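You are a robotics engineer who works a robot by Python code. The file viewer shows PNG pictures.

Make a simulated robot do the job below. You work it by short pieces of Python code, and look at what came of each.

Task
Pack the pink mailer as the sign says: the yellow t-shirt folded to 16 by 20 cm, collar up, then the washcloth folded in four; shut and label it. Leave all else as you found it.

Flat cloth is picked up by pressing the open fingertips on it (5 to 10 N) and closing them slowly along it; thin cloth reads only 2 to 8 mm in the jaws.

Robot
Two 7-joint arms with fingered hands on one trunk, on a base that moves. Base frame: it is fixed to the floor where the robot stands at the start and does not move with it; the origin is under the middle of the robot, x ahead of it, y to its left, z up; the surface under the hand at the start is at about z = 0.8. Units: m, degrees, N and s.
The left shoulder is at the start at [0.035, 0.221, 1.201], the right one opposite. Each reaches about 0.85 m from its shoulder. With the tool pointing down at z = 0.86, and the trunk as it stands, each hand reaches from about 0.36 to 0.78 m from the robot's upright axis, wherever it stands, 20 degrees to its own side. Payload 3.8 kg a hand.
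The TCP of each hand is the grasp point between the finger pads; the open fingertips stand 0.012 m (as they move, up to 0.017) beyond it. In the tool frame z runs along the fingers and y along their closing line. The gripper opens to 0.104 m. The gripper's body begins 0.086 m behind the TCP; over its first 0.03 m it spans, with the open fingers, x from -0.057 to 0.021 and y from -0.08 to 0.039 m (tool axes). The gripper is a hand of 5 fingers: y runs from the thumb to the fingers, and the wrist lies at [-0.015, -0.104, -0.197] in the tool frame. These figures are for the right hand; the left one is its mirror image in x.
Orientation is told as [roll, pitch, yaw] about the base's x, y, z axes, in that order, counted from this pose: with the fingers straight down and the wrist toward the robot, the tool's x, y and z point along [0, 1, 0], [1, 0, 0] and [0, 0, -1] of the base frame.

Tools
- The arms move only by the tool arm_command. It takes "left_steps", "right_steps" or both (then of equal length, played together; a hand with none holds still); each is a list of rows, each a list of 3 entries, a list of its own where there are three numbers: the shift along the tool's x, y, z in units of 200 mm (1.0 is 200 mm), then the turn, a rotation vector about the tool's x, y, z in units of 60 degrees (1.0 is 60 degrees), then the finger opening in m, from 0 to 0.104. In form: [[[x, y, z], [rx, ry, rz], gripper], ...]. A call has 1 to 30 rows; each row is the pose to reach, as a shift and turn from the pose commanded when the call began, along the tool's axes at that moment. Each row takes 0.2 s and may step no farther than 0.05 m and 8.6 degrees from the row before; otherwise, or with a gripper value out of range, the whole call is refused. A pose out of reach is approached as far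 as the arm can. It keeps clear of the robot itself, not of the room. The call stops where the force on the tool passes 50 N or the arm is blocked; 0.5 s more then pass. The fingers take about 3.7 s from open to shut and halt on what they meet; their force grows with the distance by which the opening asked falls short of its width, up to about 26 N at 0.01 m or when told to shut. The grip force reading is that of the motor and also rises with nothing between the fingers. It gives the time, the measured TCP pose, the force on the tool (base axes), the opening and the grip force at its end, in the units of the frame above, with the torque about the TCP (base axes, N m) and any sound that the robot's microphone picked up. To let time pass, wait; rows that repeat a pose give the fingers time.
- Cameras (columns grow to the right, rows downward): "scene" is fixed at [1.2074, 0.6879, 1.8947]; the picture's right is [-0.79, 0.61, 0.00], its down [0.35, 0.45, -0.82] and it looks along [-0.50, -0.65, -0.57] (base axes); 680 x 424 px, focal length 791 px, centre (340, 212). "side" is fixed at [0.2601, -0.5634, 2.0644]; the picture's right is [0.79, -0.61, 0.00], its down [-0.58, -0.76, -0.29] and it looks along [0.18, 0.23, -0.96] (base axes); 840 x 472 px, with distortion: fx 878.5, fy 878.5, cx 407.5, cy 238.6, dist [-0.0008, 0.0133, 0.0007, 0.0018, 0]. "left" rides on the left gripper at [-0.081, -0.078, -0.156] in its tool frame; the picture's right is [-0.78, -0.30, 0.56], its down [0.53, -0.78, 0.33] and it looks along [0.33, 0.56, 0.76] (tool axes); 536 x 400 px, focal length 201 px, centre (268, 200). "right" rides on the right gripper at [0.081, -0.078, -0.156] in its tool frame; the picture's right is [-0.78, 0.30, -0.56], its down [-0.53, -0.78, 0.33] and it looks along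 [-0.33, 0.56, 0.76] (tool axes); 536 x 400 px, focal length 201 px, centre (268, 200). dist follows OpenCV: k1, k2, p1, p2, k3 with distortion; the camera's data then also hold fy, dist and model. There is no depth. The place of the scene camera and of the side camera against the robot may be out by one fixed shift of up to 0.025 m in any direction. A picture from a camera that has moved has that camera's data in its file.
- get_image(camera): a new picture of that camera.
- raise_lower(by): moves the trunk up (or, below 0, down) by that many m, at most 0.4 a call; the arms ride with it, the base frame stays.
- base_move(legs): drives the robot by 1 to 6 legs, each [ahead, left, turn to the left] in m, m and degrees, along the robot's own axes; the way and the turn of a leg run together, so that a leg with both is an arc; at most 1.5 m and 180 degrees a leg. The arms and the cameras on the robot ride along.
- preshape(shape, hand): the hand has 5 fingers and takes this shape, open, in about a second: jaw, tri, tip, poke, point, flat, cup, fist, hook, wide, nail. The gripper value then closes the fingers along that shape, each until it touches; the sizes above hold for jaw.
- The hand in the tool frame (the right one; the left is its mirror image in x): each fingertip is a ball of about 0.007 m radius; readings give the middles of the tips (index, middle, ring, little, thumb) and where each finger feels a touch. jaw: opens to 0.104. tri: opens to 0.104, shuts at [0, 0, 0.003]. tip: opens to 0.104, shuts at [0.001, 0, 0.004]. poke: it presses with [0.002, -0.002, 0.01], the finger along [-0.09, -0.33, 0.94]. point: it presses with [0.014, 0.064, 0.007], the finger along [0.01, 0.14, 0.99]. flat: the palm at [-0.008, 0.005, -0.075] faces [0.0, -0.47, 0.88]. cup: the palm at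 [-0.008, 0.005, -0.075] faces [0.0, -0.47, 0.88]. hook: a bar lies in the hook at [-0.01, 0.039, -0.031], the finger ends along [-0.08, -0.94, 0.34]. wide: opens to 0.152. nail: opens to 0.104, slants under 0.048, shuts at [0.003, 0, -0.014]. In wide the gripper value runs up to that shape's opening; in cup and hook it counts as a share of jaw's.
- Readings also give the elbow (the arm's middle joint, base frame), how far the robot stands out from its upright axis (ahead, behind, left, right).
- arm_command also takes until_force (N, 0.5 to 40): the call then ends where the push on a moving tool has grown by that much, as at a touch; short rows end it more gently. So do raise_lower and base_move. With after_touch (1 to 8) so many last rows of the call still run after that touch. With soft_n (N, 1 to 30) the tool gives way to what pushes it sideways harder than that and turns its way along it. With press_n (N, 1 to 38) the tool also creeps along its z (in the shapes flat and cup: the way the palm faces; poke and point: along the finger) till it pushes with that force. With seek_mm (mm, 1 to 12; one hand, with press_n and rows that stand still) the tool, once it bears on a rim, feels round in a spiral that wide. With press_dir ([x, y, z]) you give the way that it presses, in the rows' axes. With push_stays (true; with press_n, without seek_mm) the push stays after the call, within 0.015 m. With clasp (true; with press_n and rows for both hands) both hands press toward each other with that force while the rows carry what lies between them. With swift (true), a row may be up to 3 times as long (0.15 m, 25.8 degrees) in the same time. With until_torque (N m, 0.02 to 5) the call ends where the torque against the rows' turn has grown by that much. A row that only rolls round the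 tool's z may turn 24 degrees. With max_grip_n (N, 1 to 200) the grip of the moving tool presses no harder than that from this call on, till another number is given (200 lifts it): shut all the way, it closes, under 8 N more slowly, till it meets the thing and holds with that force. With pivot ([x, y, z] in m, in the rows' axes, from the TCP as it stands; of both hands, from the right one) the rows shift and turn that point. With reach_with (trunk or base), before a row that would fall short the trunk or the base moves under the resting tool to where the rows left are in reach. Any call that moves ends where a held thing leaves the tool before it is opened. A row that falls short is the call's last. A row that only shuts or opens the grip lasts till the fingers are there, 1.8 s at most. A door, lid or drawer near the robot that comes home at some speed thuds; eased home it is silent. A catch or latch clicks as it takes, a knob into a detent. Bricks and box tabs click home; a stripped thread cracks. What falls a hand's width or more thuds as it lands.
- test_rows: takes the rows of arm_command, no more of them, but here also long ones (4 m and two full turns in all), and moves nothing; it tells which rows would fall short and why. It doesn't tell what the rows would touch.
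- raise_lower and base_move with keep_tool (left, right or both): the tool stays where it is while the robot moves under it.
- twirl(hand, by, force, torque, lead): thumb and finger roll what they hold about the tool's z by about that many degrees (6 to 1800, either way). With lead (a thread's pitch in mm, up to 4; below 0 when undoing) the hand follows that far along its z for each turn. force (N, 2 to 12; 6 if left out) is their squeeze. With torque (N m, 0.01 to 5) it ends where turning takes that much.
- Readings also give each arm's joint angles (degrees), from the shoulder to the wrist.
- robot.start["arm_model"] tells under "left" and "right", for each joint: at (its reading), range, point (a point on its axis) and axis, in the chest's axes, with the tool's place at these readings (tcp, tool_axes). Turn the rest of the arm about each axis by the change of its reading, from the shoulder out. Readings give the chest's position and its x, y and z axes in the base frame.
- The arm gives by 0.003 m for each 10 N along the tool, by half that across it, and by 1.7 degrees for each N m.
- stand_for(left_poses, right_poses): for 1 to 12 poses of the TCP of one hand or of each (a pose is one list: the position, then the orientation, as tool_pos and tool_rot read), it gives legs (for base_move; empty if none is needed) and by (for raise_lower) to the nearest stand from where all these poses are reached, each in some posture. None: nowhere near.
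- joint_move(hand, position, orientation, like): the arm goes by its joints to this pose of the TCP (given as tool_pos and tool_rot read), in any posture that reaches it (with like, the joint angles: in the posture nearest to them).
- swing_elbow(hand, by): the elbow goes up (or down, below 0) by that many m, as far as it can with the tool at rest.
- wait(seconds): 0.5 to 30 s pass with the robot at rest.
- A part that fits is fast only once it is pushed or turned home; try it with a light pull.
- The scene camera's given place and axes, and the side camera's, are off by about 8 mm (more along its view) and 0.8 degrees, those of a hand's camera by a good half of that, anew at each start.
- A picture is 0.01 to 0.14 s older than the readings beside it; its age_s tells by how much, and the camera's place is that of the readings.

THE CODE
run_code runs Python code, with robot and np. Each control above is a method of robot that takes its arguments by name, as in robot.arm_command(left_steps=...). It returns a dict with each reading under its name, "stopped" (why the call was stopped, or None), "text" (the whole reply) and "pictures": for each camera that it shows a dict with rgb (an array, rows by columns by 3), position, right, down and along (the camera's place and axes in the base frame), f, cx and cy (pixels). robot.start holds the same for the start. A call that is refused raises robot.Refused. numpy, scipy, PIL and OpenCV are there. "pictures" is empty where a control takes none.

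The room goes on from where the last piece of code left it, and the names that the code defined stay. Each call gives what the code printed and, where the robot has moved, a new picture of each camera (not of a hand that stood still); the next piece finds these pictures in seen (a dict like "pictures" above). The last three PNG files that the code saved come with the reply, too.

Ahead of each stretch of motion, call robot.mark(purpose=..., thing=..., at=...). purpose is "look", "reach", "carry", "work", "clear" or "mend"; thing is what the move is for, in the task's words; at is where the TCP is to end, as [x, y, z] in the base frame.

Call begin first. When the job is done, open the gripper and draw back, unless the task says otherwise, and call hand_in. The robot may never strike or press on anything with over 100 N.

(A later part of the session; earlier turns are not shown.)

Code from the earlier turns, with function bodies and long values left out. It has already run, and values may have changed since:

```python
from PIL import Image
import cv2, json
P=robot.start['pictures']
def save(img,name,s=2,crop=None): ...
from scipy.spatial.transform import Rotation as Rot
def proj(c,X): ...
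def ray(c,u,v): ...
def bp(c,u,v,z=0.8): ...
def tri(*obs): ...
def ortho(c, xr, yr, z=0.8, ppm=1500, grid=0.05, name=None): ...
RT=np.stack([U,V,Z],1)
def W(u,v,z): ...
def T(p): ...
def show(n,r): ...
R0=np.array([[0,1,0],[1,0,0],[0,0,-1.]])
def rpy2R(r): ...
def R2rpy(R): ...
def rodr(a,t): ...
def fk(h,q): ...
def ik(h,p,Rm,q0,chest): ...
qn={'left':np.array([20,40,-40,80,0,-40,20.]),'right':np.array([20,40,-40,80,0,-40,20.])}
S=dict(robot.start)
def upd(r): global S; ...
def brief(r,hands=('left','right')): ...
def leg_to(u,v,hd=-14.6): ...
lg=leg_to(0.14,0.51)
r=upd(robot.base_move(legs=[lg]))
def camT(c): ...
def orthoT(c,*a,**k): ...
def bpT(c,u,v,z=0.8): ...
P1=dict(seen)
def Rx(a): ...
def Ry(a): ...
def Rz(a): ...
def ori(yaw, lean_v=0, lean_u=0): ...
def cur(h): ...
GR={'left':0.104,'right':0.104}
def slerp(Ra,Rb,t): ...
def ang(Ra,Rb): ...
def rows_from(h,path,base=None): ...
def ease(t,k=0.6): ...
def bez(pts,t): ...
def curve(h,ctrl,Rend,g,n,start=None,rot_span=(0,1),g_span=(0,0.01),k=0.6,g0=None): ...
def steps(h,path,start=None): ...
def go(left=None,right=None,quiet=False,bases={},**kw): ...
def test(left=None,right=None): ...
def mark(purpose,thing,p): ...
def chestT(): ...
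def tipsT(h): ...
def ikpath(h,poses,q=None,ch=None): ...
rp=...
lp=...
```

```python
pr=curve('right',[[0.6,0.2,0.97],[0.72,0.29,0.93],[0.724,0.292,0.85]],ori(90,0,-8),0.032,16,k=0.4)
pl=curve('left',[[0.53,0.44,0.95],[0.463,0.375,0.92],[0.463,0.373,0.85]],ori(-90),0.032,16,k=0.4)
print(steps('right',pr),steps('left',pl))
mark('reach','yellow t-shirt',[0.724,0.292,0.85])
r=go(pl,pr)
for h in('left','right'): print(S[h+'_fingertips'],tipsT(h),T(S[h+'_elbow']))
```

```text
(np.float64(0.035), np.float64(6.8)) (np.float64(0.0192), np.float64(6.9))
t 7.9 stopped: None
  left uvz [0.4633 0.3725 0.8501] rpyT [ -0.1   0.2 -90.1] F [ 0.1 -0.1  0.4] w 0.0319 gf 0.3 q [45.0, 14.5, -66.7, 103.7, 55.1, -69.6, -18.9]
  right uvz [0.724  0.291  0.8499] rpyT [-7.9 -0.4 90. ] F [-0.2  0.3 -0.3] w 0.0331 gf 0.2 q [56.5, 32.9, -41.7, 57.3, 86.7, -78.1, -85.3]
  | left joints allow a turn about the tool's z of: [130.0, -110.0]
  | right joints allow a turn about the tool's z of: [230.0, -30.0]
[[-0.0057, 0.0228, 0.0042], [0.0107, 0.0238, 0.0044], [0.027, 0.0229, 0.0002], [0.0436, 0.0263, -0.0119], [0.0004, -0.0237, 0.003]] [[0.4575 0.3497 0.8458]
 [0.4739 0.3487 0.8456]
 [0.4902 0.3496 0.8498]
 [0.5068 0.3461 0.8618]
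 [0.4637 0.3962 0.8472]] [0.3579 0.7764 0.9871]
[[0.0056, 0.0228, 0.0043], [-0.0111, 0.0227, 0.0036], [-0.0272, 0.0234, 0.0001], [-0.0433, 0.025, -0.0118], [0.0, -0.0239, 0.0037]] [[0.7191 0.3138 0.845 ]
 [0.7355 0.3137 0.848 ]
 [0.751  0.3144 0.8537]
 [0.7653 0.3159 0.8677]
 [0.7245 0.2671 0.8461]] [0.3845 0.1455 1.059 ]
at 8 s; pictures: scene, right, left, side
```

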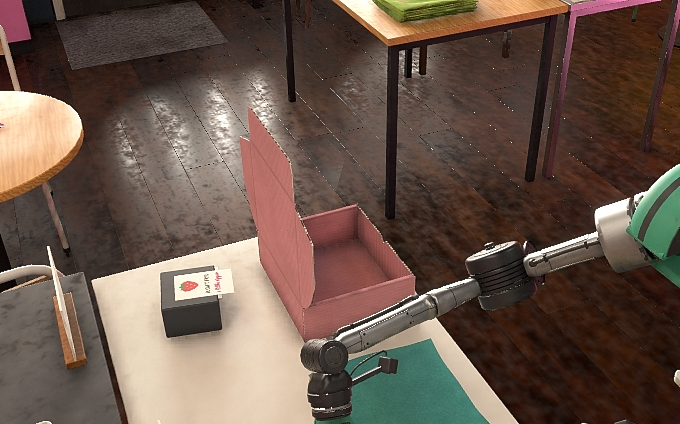

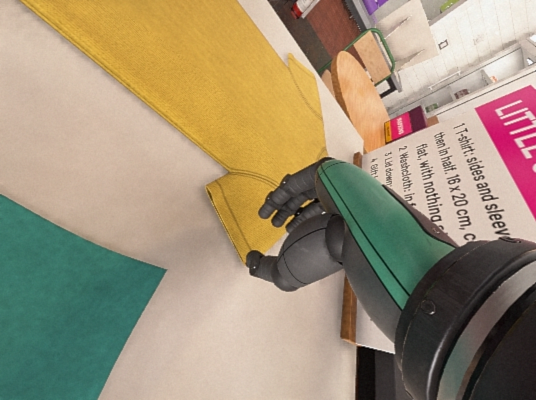

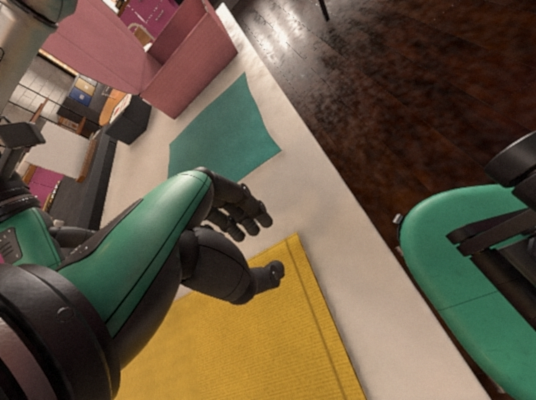

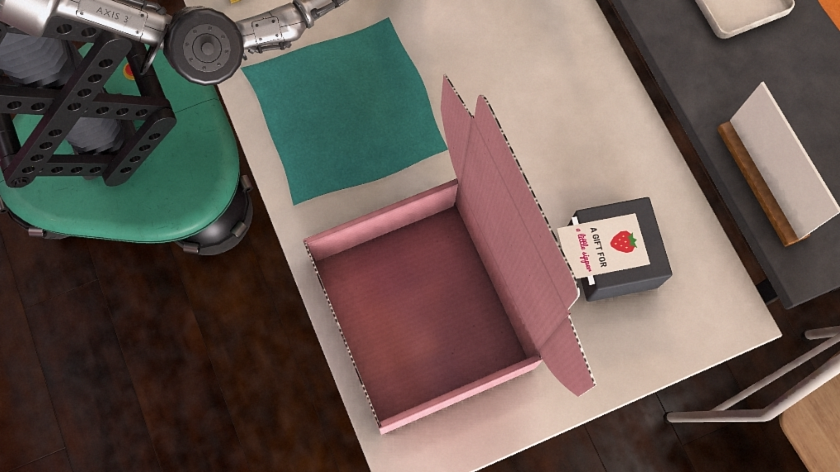

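```python
P2=dict(seen)
def orthoM(c,xr,yr,z,ppm,name,pts=[],grid=0.02):
    im=orthoT(c,xr,yr,z=z,ppm=ppm,grid=grid)
    for p in pts: cv2.circle(im,(int((yr[1]-p[1])*ppm),int((xr[1]-p[0])*ppm)),int(0.004*ppm),(255,0,0),1)
    if name: Image.fromarray(im).save(name)
    return im
a=orthoM(P2['left'],(0.38,0.6),(0.22,0.5),0.807,3000,None,tipsT('left'))
b=orthoM(P2['right'],(0.6,0.82),(0.2,0.48),0.807,3000,None,tipsT('right'))
Image.fromarray(np.hstack([a[:659,:839],b[:659,:839]])).save('a.png')
save(P2['right']['rgb'],'b.png',6,(170,130,370,310))
orthoT(P2['right'],(0.33,1.0),(0.1,0.85),z=0.807,ppm=1500,name='c.png')
# table height from washcloth corners
print(T(tri((P2['right'],166,269),(P1['right'],212,109.5),(P1['left'],481,140.5))[0]),tri((P2['right'],166,269),(P1['right'],212,109.5),(P1['left'],481,140.5))[1])
print(T(tri((P2['left'],282,151),(P1['right'],117,204),(P['left'],245,316))[0]))
```

```text
[0.6672 0.2374 0.8058] [0.0026, 0.0013, 0.0031]
[0.4208 0.2473 0.8036]
at 8 s; pictures: a.png, b.png, c.png
```

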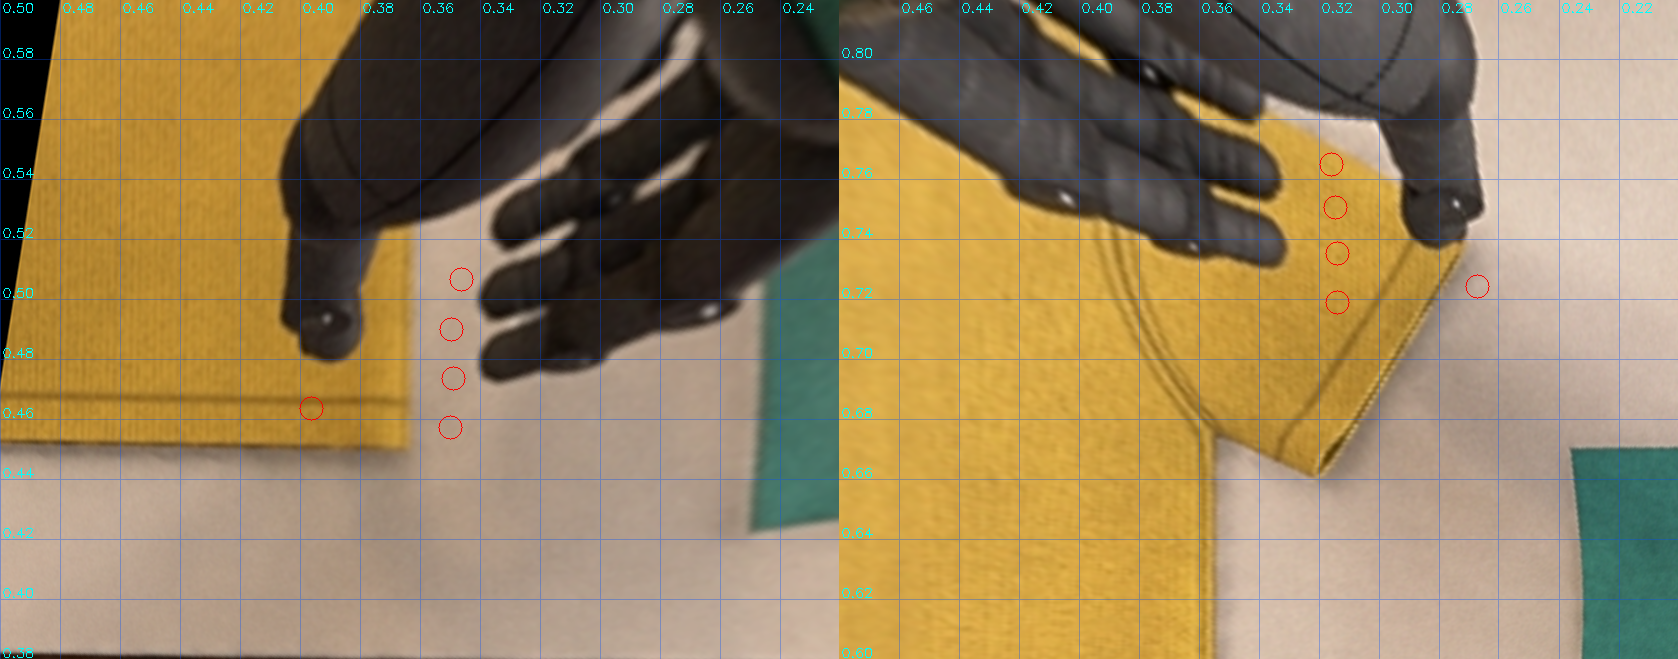

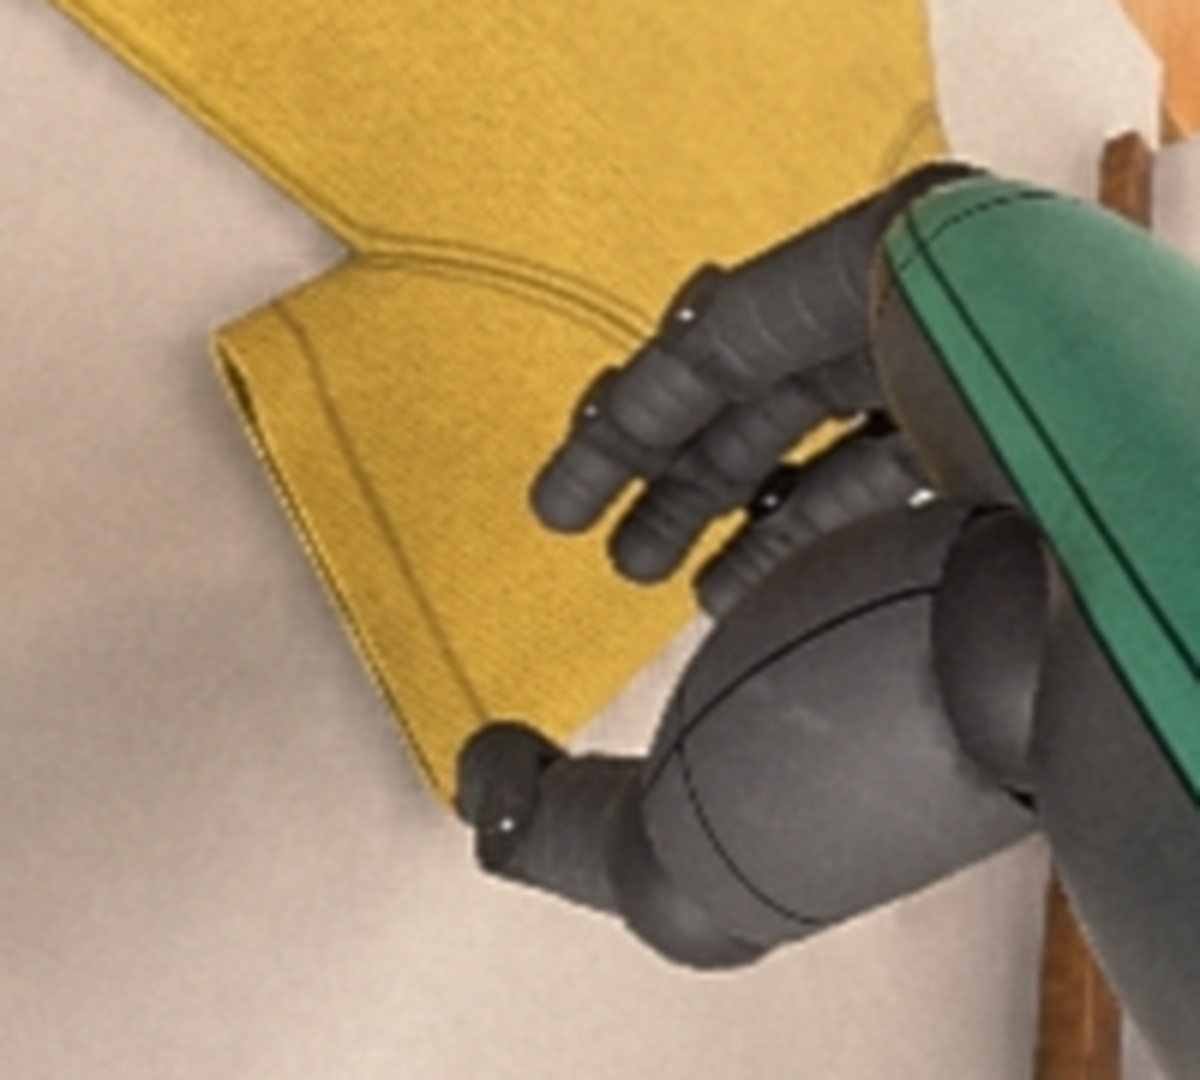

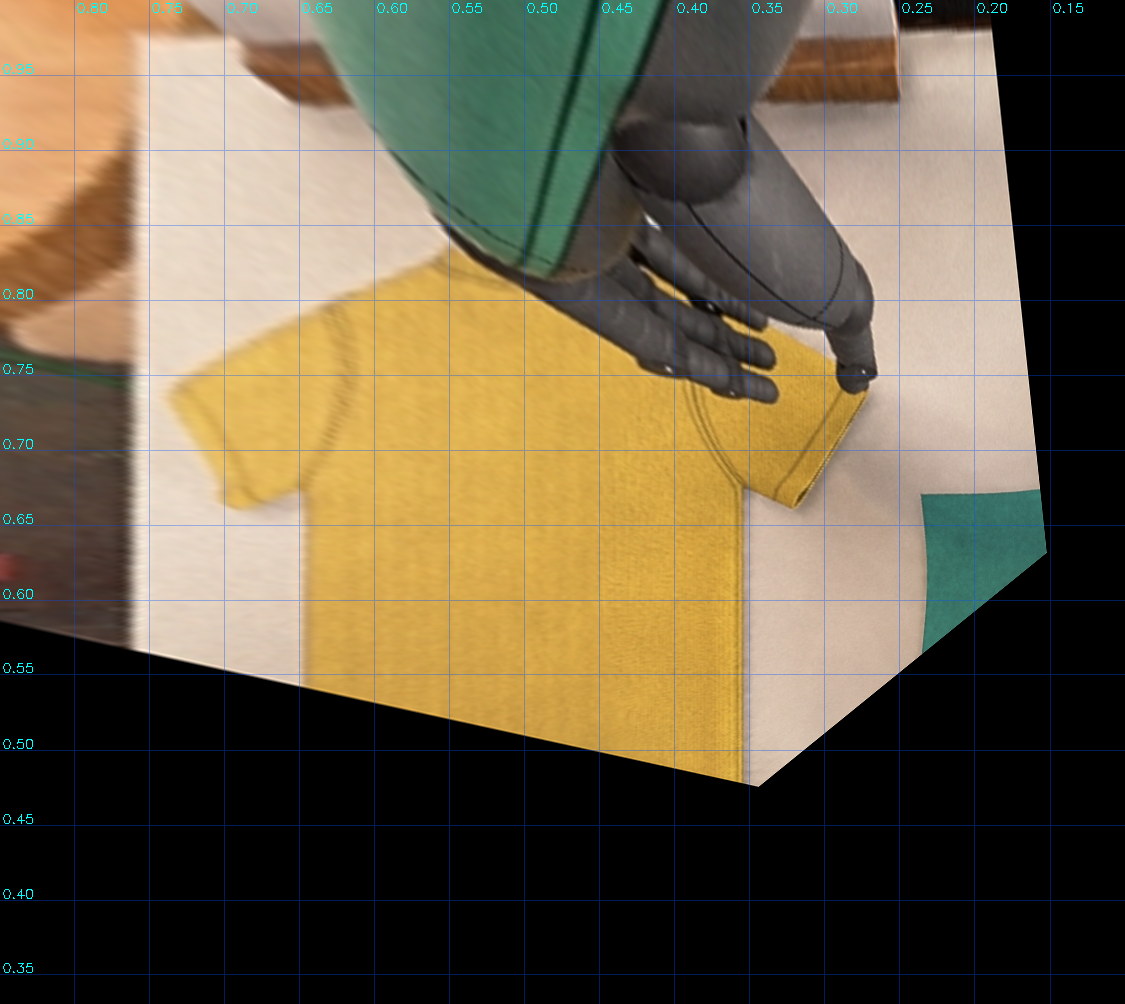

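```python
RgR=ori(90,-3,-8);RgL=ori(-90,0,0)
pr=curve('right',[[0.726,0.293,0.835],[0.726,0.293,0.822]],RgR,0.032,3)
pl=curve('left',[[0.467,0.378,0.835],[0.467,0.378,0.822]],RgL,0.032,3)
mark('reach','yellow t-shirt',[0.727,0.293,0.812])
r=go(pl,pr)
def still(h,n,g=None):
    p,Rm=cur(h);return [(p,Rm,GR[h] if g is None else g)]*n
r=go(still('left',5),still('right',5),press_n=6)
for h in('left','right'): print(tipsT(h))
print(r['text'])
```

```text
t 9.4 stopped: None
  left uvz [0.467  0.3777 0.8215] rpyT [  0.3   0.  -90. ] F [-0.2 -0.4  0.3] w 0.0319 gf 0.1 q [42.9, 15.6, -67.6, 101.2, 54.2, -65.9, -21.9]
  right uvz [0.7255 0.293  0.8233] rpyT [-8.2 -2.7 90. ] F [-0.3  0.1 -0.4] w 0.0331 gf 0.0 q [55.2, 30.6, -40.7, 51.9, 87.8, -76.2, -90.4]
  | left joints allow a turn about the tool's z of: [130.0, -110.0]
  | right joints allow a turn about the tool's z of: [220.0, -20.0]
t 10.9 stopped: None
  left uvz [0.4665 0.3777 0.8154] rpyT [  0.5   0.1 -89.9] F [-0.2  0.   6. ] w 0.0319 gf 0.1 q [42.6, 15.5, -68.0, 100.4, 53.9, -65.1, -22.4]
  right uvz [0.7274 0.2936 0.8143] rpyT [-8.4 -2.6 89.9] F [-1.4 -0.6  6.4] w 0.0319 gf 0.0 q [55.6, 29.2, -40.8, 49.0, 87.5, -75.5, -92.2]
  | right_touch: [-, -, -, -, [0.0041, -0.0274, 0.0121]]
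  | left joints allow a turn about the tool's z of: [120.0, -110.0]
  | right joints allow a turn about the tool's z of: [220.0, -20.0]
[[0.4608 0.3549 0.8111]
 [0.4772 0.3539 0.8111]
 [0.4935 0.3548 0.8154]
 [0.51   0.3514 0.8276]
 [0.4668 0.4014 0.8124]]
[[0.7225 0.3166 0.8103]
 [0.7389 0.3164 0.8134]
 [0.7543 0.3168 0.8192]
 [0.7685 0.3177 0.8334]
 [0.7279 0.2699 0.8096]]
time: 10.9
left_tool_pos: [0.5466, 0.2479, 0.8154]
left_tool_rot: [0.5, 0.1, -104.5]
left_ft_force: [-0.2, 0.1, 6.0]
left_mean force: [-0.25, 0.06, 3.31]
left_moment: [0.17, -0.09, 0.02]
left_gripper_width: 0.0319
left_finger_force: 0.1
left_shape: jaw
left_fingertips: [[-0.0057, 0.0228, 0.0042], [0.0107, 0.0238, 0.0044], [0.027, 0.0229, 0.0002], [0.0436, 0.0263, -0.0119], [0.0004, -0.0237, 0.003]]
left_joint angles: [42.6, 15.5, -68.0, 100.4, 53.9, -65.1, -22.4]
left_elbow: [0.533, 0.6681, 0.979]
right_tool_pos: [0.7779, 0.1008, 0.8143]
right_tool_rot: [-8.4, -2.6, 75.3]
right_ft_force: [-1.5, -0.2, 6.4]
right_mean force: [-0.62, -0.07, 1.77]
right_moment: [-0.17, 0.07, -0.03]
right_gripper_width: 0.0319
right_finger_force: 0.0
right_shape: jaw
right_fingertips: [[0.0056, 0.0228, 0.0043], [-0.0111, 0.0227, 0.0036], [-0.0272, 0.0234, 0.0001], [-0.0433, 0.025, -0.0118], [0.0, -0.0239, 0.0037]]
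right_touch: [-, -, -, -, [0.0041, -0.0274, 0.0121]]
right_joint angles: [55.6, 29.2, -40.8, 49.0, 87.5, -75.5, -92.2]
right_elbow: [0.4168, 0.0591, 1.051]
left joints allow a turn about the tool's z of: [120.0, -110.0]
right joints allow a turn about the tool's z of: [220.0, -20.0]
trunk travel left (down, up): [-0.276, 0.18]
robot x, y, heading: [0.2548, 0.4578, -13.7]
stands out: [0.65, 0.35, 0.35, 0.42]
chest position: [0.2485, 0.4582, 1.2043]
chest axes: [[0.9671, -0.2396, -0.0859], [0.2405, 0.9707, -0.0003], [0.0835, -0.0203, 0.9963]]
at 11 s; pictures: scene, right, left, side
```

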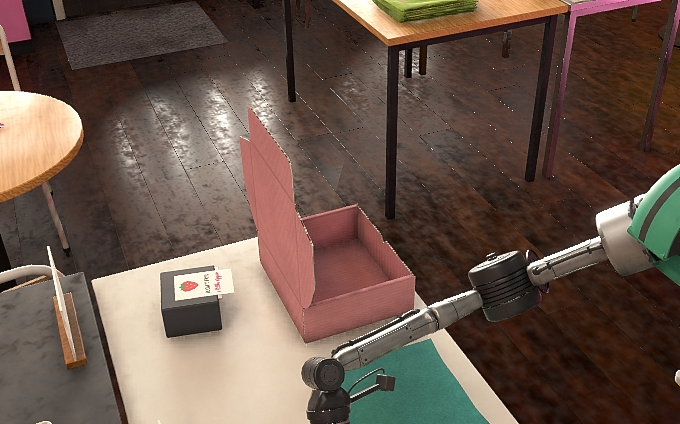

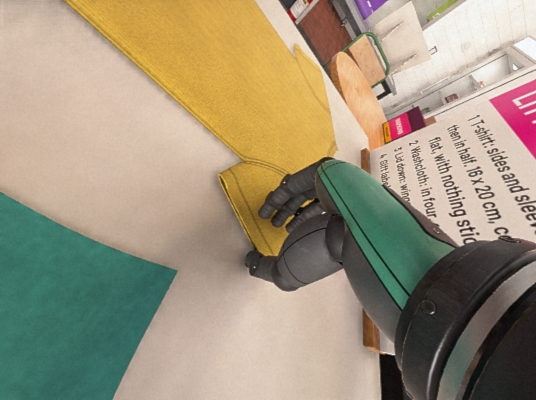

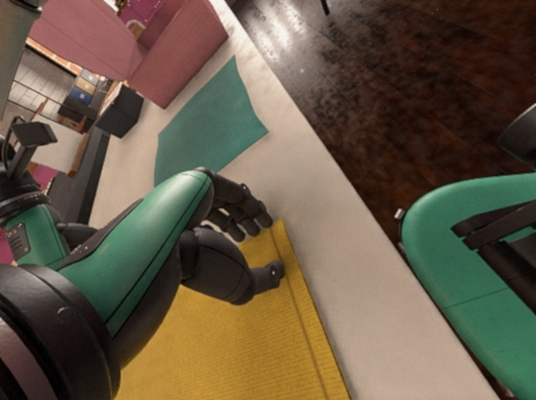

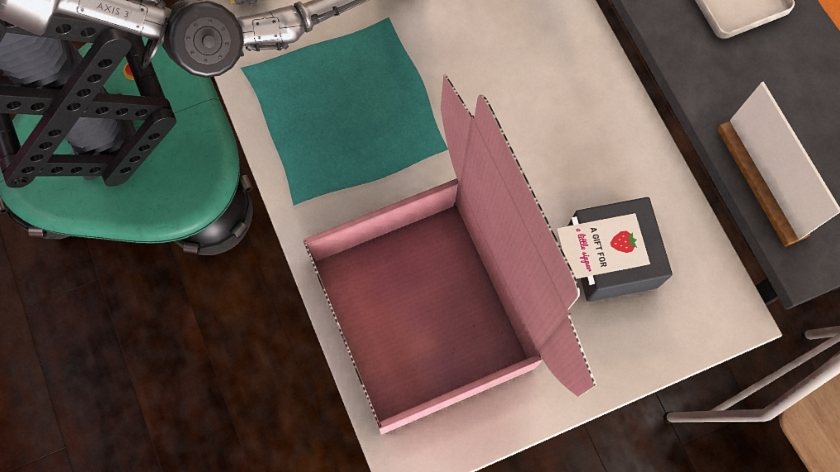

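```python
def pinch_path(h,inward,w0=0.032,dR=np.eye(3),gap=0.007,nstill=2,step=0.004):
    p,Rm=cur(h);out=[];n=int(np.ceil(w0/step-1e-6))
    for i in range(1,n+1):
        w=max(w0*(1-i/n),0)
        out.append((p+np.asarray(inward,float)*(w0-max(w,gap))/2,slerp(Rm,dR@Rm,min(1,i/1.0)),w))
    return out+[out[-1]]*nstill
mark('work','yellow t-shirt',[0.727,0.306,0.814])
r=go(pinch_path('left',[0,1,0],dR=Rx(3)),pinch_path('right',[0,1,0]),press_n=6)
for h in('left','right'): print(tipsT(h))
def handpics(s=5,name='a.png'):
    a=robot.get_image(camera='left')['pictures']['left'];b=robot.get_image(camera='right')['pictures']['right']
    A=Image.fromarray(a['rgb']).crop((170,150,350,330)).resize((180*s,180*s),Image.LANCZOS)
    B=Image.fromarray(b['rgb']).crop((186,150,366,330)).resize((180*s,180*s),Image.LANCZOS)
    Image.fromarray(np.hstack([A,B])).save(name);return a,b
handpics();
```

```text
t 13.4 stopped: None
  left uvz [0.4657 0.3894 0.8137] rpyT [  0.1   2.6 -90. ] F [-1.9 -0.2  6.7] w 0.0046 gf 26.2 q [43.2, 16.2, -68.3, 101.0, 53.8, -67.5, -21.6]
  right uvz [0.7283 0.3076 0.8124] rpyT [-8.4 -2.9 90. ] F [1.2 0.3 5.6] w 0.0049 gf 26.2 q [55.3, 28.1, -40.9, 49.5, 87.0, -74.7, -91.2]
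  | left joints allow a turn about the tool's z of: [120.0, -110.0]
  | right joints allow a turn about the tool's z of: [210.0, -20.0]
[[0.4585 0.3832 0.8108]
 [0.4769 0.3836 0.8116]
 [0.4927 0.3846 0.8136]
 [0.5083 0.3826 0.8257]
 [0.4665 0.3845 0.8162]]
[[0.7216 0.3137 0.8089]
 [0.7398 0.3143 0.813 ]
 [0.7547 0.3119 0.8165]
 [0.7696 0.3136 0.831 ]
 [0.7289 0.3106 0.8153]]
at 13 s; pictures: scene, right, left, side, a.png
```

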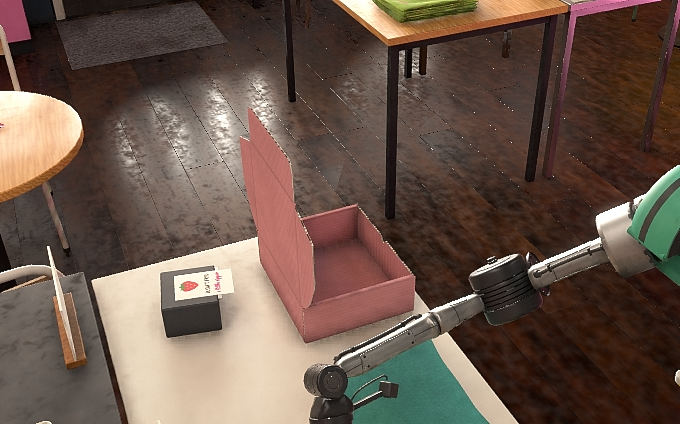

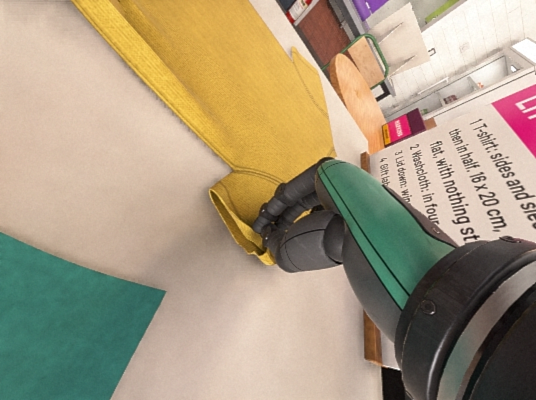

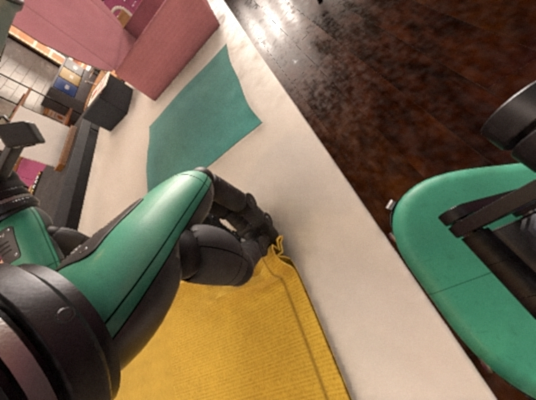

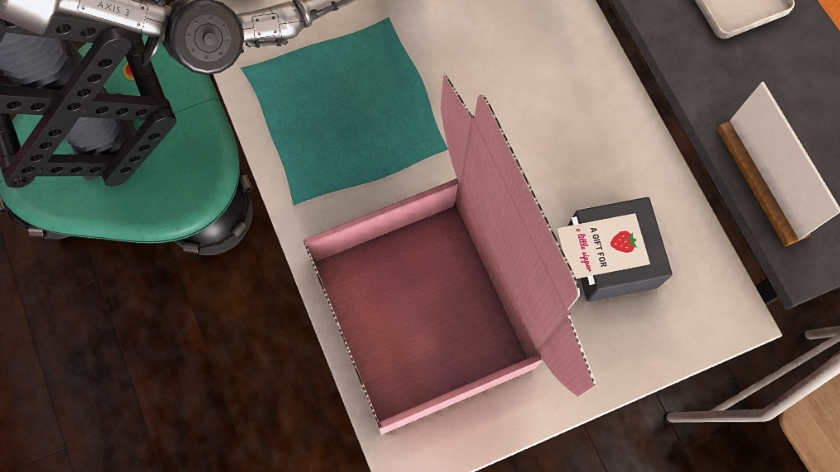

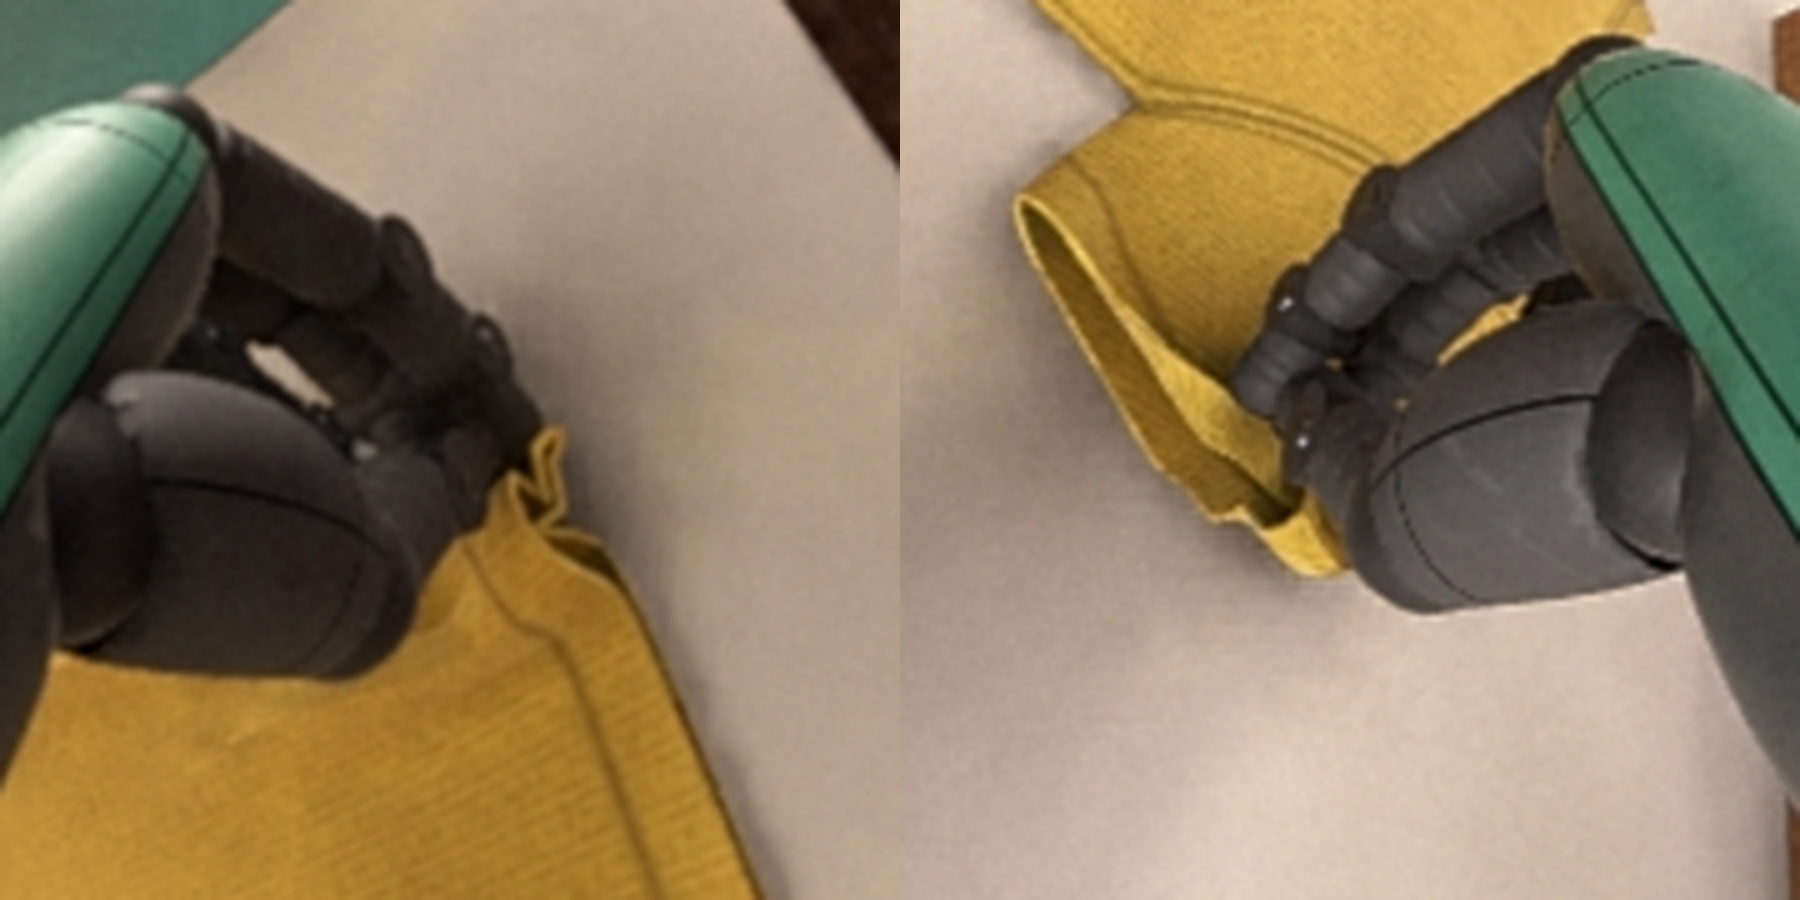

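```python
def arc_path(start,pend,Rend,hgt,ts,g=0.0):
    p0,Ra=start;pend=np.asarray(pend,float);out=[]
    for t in ts:
        s=0.5-0.5*np.cos(np.pi*t)
        p=p0+(pend-p0)*s;p[2]+=hgt*np.sin(np.pi*t)
        out.append((p,slerp(Ra,Rend,t),g))
    return out
stR=cur('right');stL=cur('left')
endR=([0.728,0.56,0.826],ori(90,30,-22));endL=([0.466,0.478,0.824],ori(-90,35,0))
ts=np.array([0.03,0.08,0.15,0.22,0.28])
mark('work','yellow t-shirt',endR[0])
r=go(arc_path(stL,*endL,0.036,ts),arc_path(stR,*endR,0.095,ts))
handpics();
```

```text
t 14.4 stopped: stopped in row 3 (right hand): the held thing left the tool; the commanded pose is now the measured one
  left uvz [0.4665 0.3953 0.8258] rpyT [  0.1  -2.  -90.1] F [-0.3 -0.3  0.1] w 0.0027 gf 0.1 q [41.6, 19.6, -65.9, 104.4, 56.8, -64.6, -24.0]
  right uvz [0.7281 0.318  0.8481] rpyT [-10.    1.8  90.2] F [-0.5  0.4 -0.3] w 0.0 gf 9.7 q [55.9, 31.0, -42.6, 60.6, 82.5, -75.5, -81.9]
  | left joints allow a turn about the tool's z of: [160.0, -120.0]
  | right joints allow a turn about the tool's z of: [230.0, -40.0]
  | stopped in row 3 (right hand): the held thing left the tool; the commanded pose is now the measured one
at 14 s; pictures: scene, right, left, side, a.png
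```

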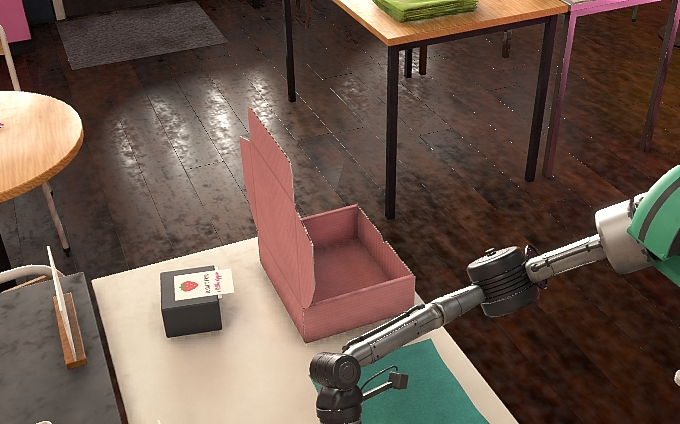

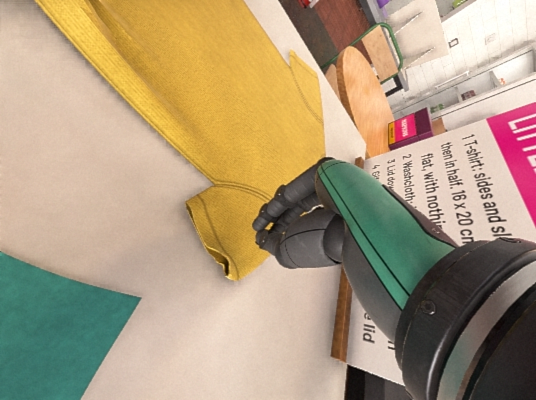

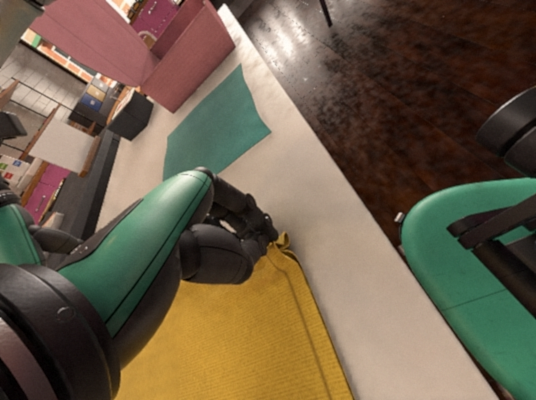

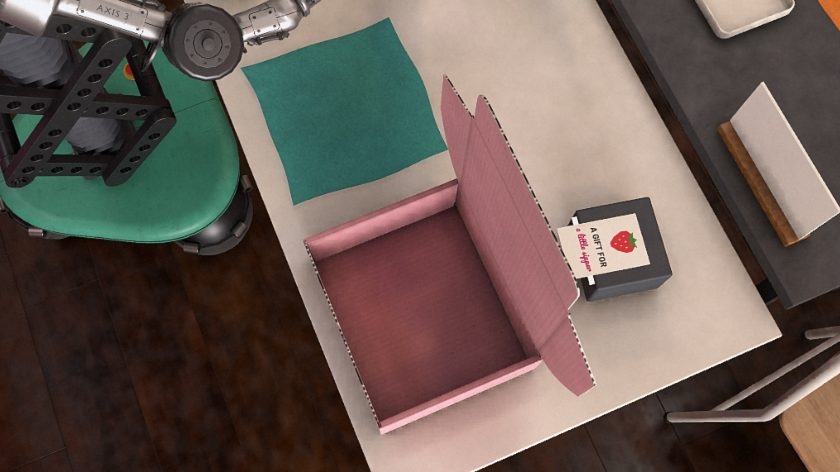

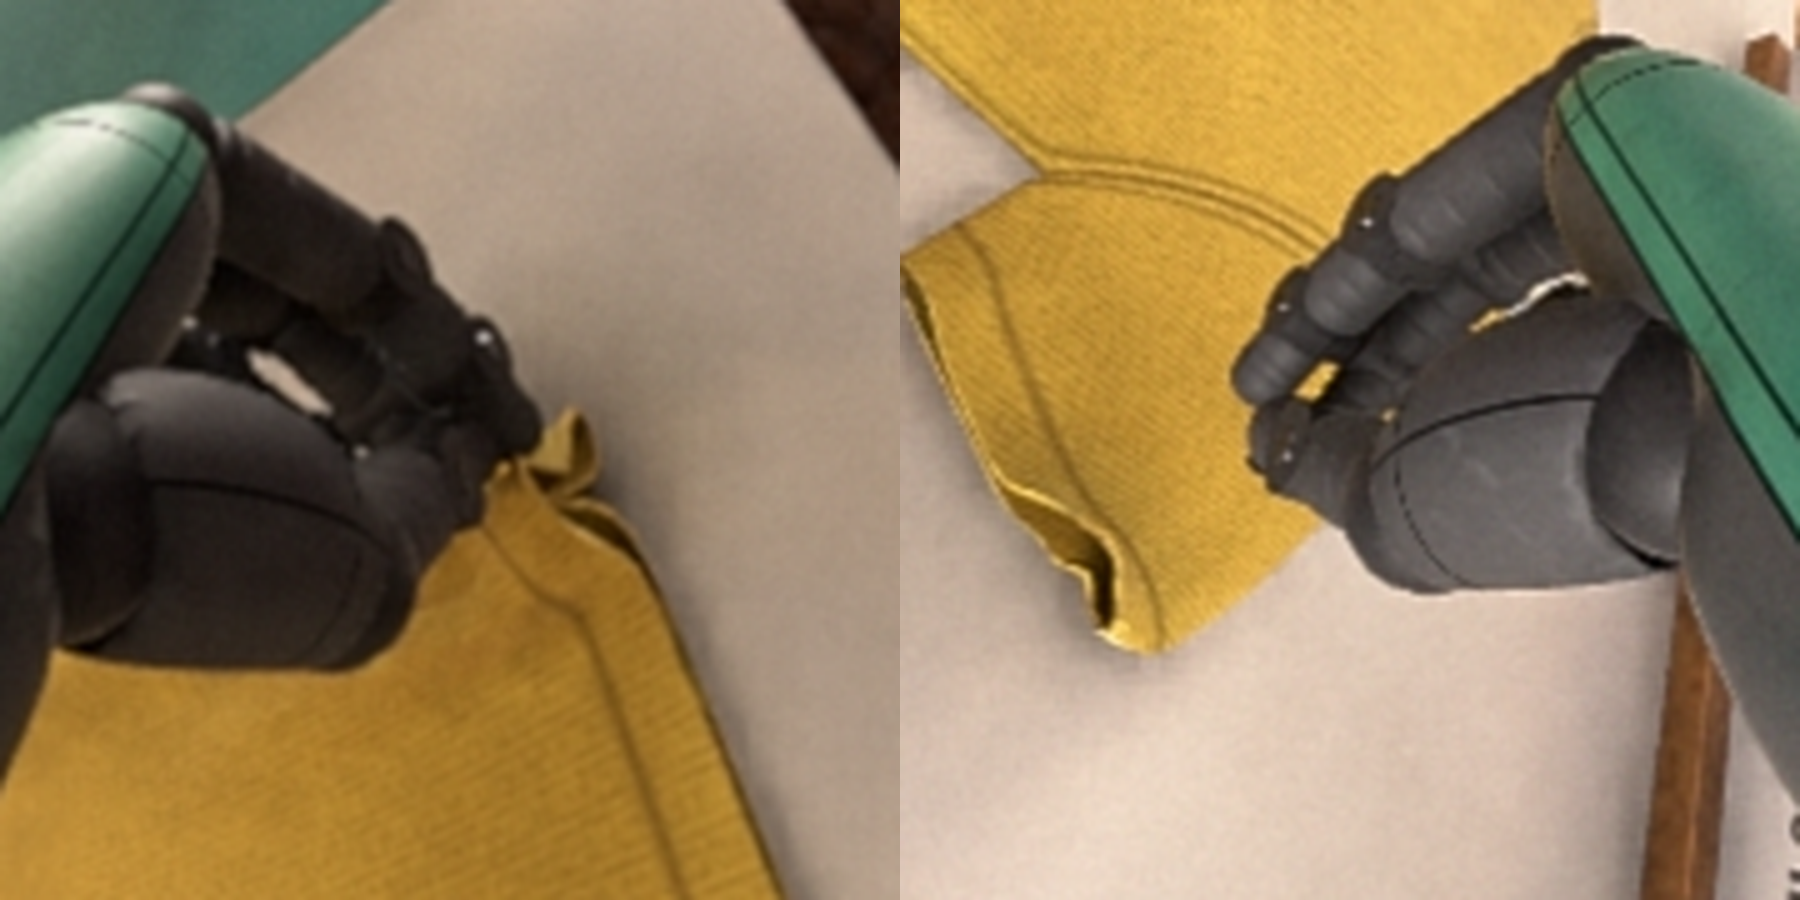

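```python
print(r['text'])
P3=dict(seen)
a=orthoM(P3['left'],(0.38,0.6),(0.22,0.5),0.805,3000,None,tipsT('left'))
b=orthoM(P3['right'],(0.6,0.82),(0.2,0.48),0.805,3000,None,tipsT('right'))
Image.fromarray(np.hstack([a[:659,:839],b[:659,:839]])).save('a.png')
orthoT(P3['right'],(0.33,1.0),(0.1,0.85),z=0.805,ppm=1500,name='c.png')
save(P3['left']['rgb'],'b.png',12,(235,200,335,290))
```

```text
time: 14.4
left_tool_pos: [0.5511, 0.2649, 0.8258]
left_tool_rot: [0.1, -2.0, -104.7]
left_ft_force: [-0.4, -0.2, 0.1]
left_moment: [0.04, -0.04, 0.0]
left_gripper_width: 0.0027
left_finger_force: 0.1
left_shape: jaw
left_fingertips: [[-0.0081, 0.0057, 0.0029], [0.0113, 0.0061, 0.0016], [0.0279, 0.0026, 0.001], [0.0431, 0.005, -0.013], [0.0008, 0.0047, -0.0027]]
left_joint angles: [41.6, 19.6, -65.9, 104.4, 56.8, -64.6, -24.0]
left_elbow: [0.533, 0.6901, 0.9801]
right_tool_pos: [0.7847, 0.1242, 0.8481]
right_tool_rot: [-10.0, 1.8, 75.6]
right_ft_force: [-0.4, 0.5, -0.3]
right_moment: [-0.05, -0.05, -0.03]
right_gripper_width: 0.0
right_finger_force: 9.7
right_shape: jaw
right_fingertips: [[0.0066, 0.0075, 0.0051], [-0.0114, 0.0058, 0.0048], [-0.0267, 0.0013, 0.0009], [-0.0425, 0.0029, -0.0116], [-0.0012, -0.0027, 0.0036]]
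right_joint angles: [55.9, 31.0, -42.6, 60.6, 82.5, -75.5, -81.9]
right_elbow: [0.4129, 0.0519, 1.0541]
left joints allow a turn about the tool's z of: [160.0, -120.0]
right joints allow a turn about the tool's z of: [230.0, -40.0]
trunk travel left (down, up): [-0.276, 0.181]
robot x, y, heading: [0.2548, 0.4578, -13.7]
stands out: [0.65, 0.35, 0.36, 0.43]
chest position: [0.2495, 0.4582, 1.2043]
chest axes: [[0.967, -0.2396, -0.0868], [0.2405, 0.9707, -0.0006], [0.0844, -0.0203, 0.9962]]
stopped in row 3 (right hand): the held thing left the tool; the commanded pose is now the measured one
at 14 s; pictures: a.png, c.png, b.png
```

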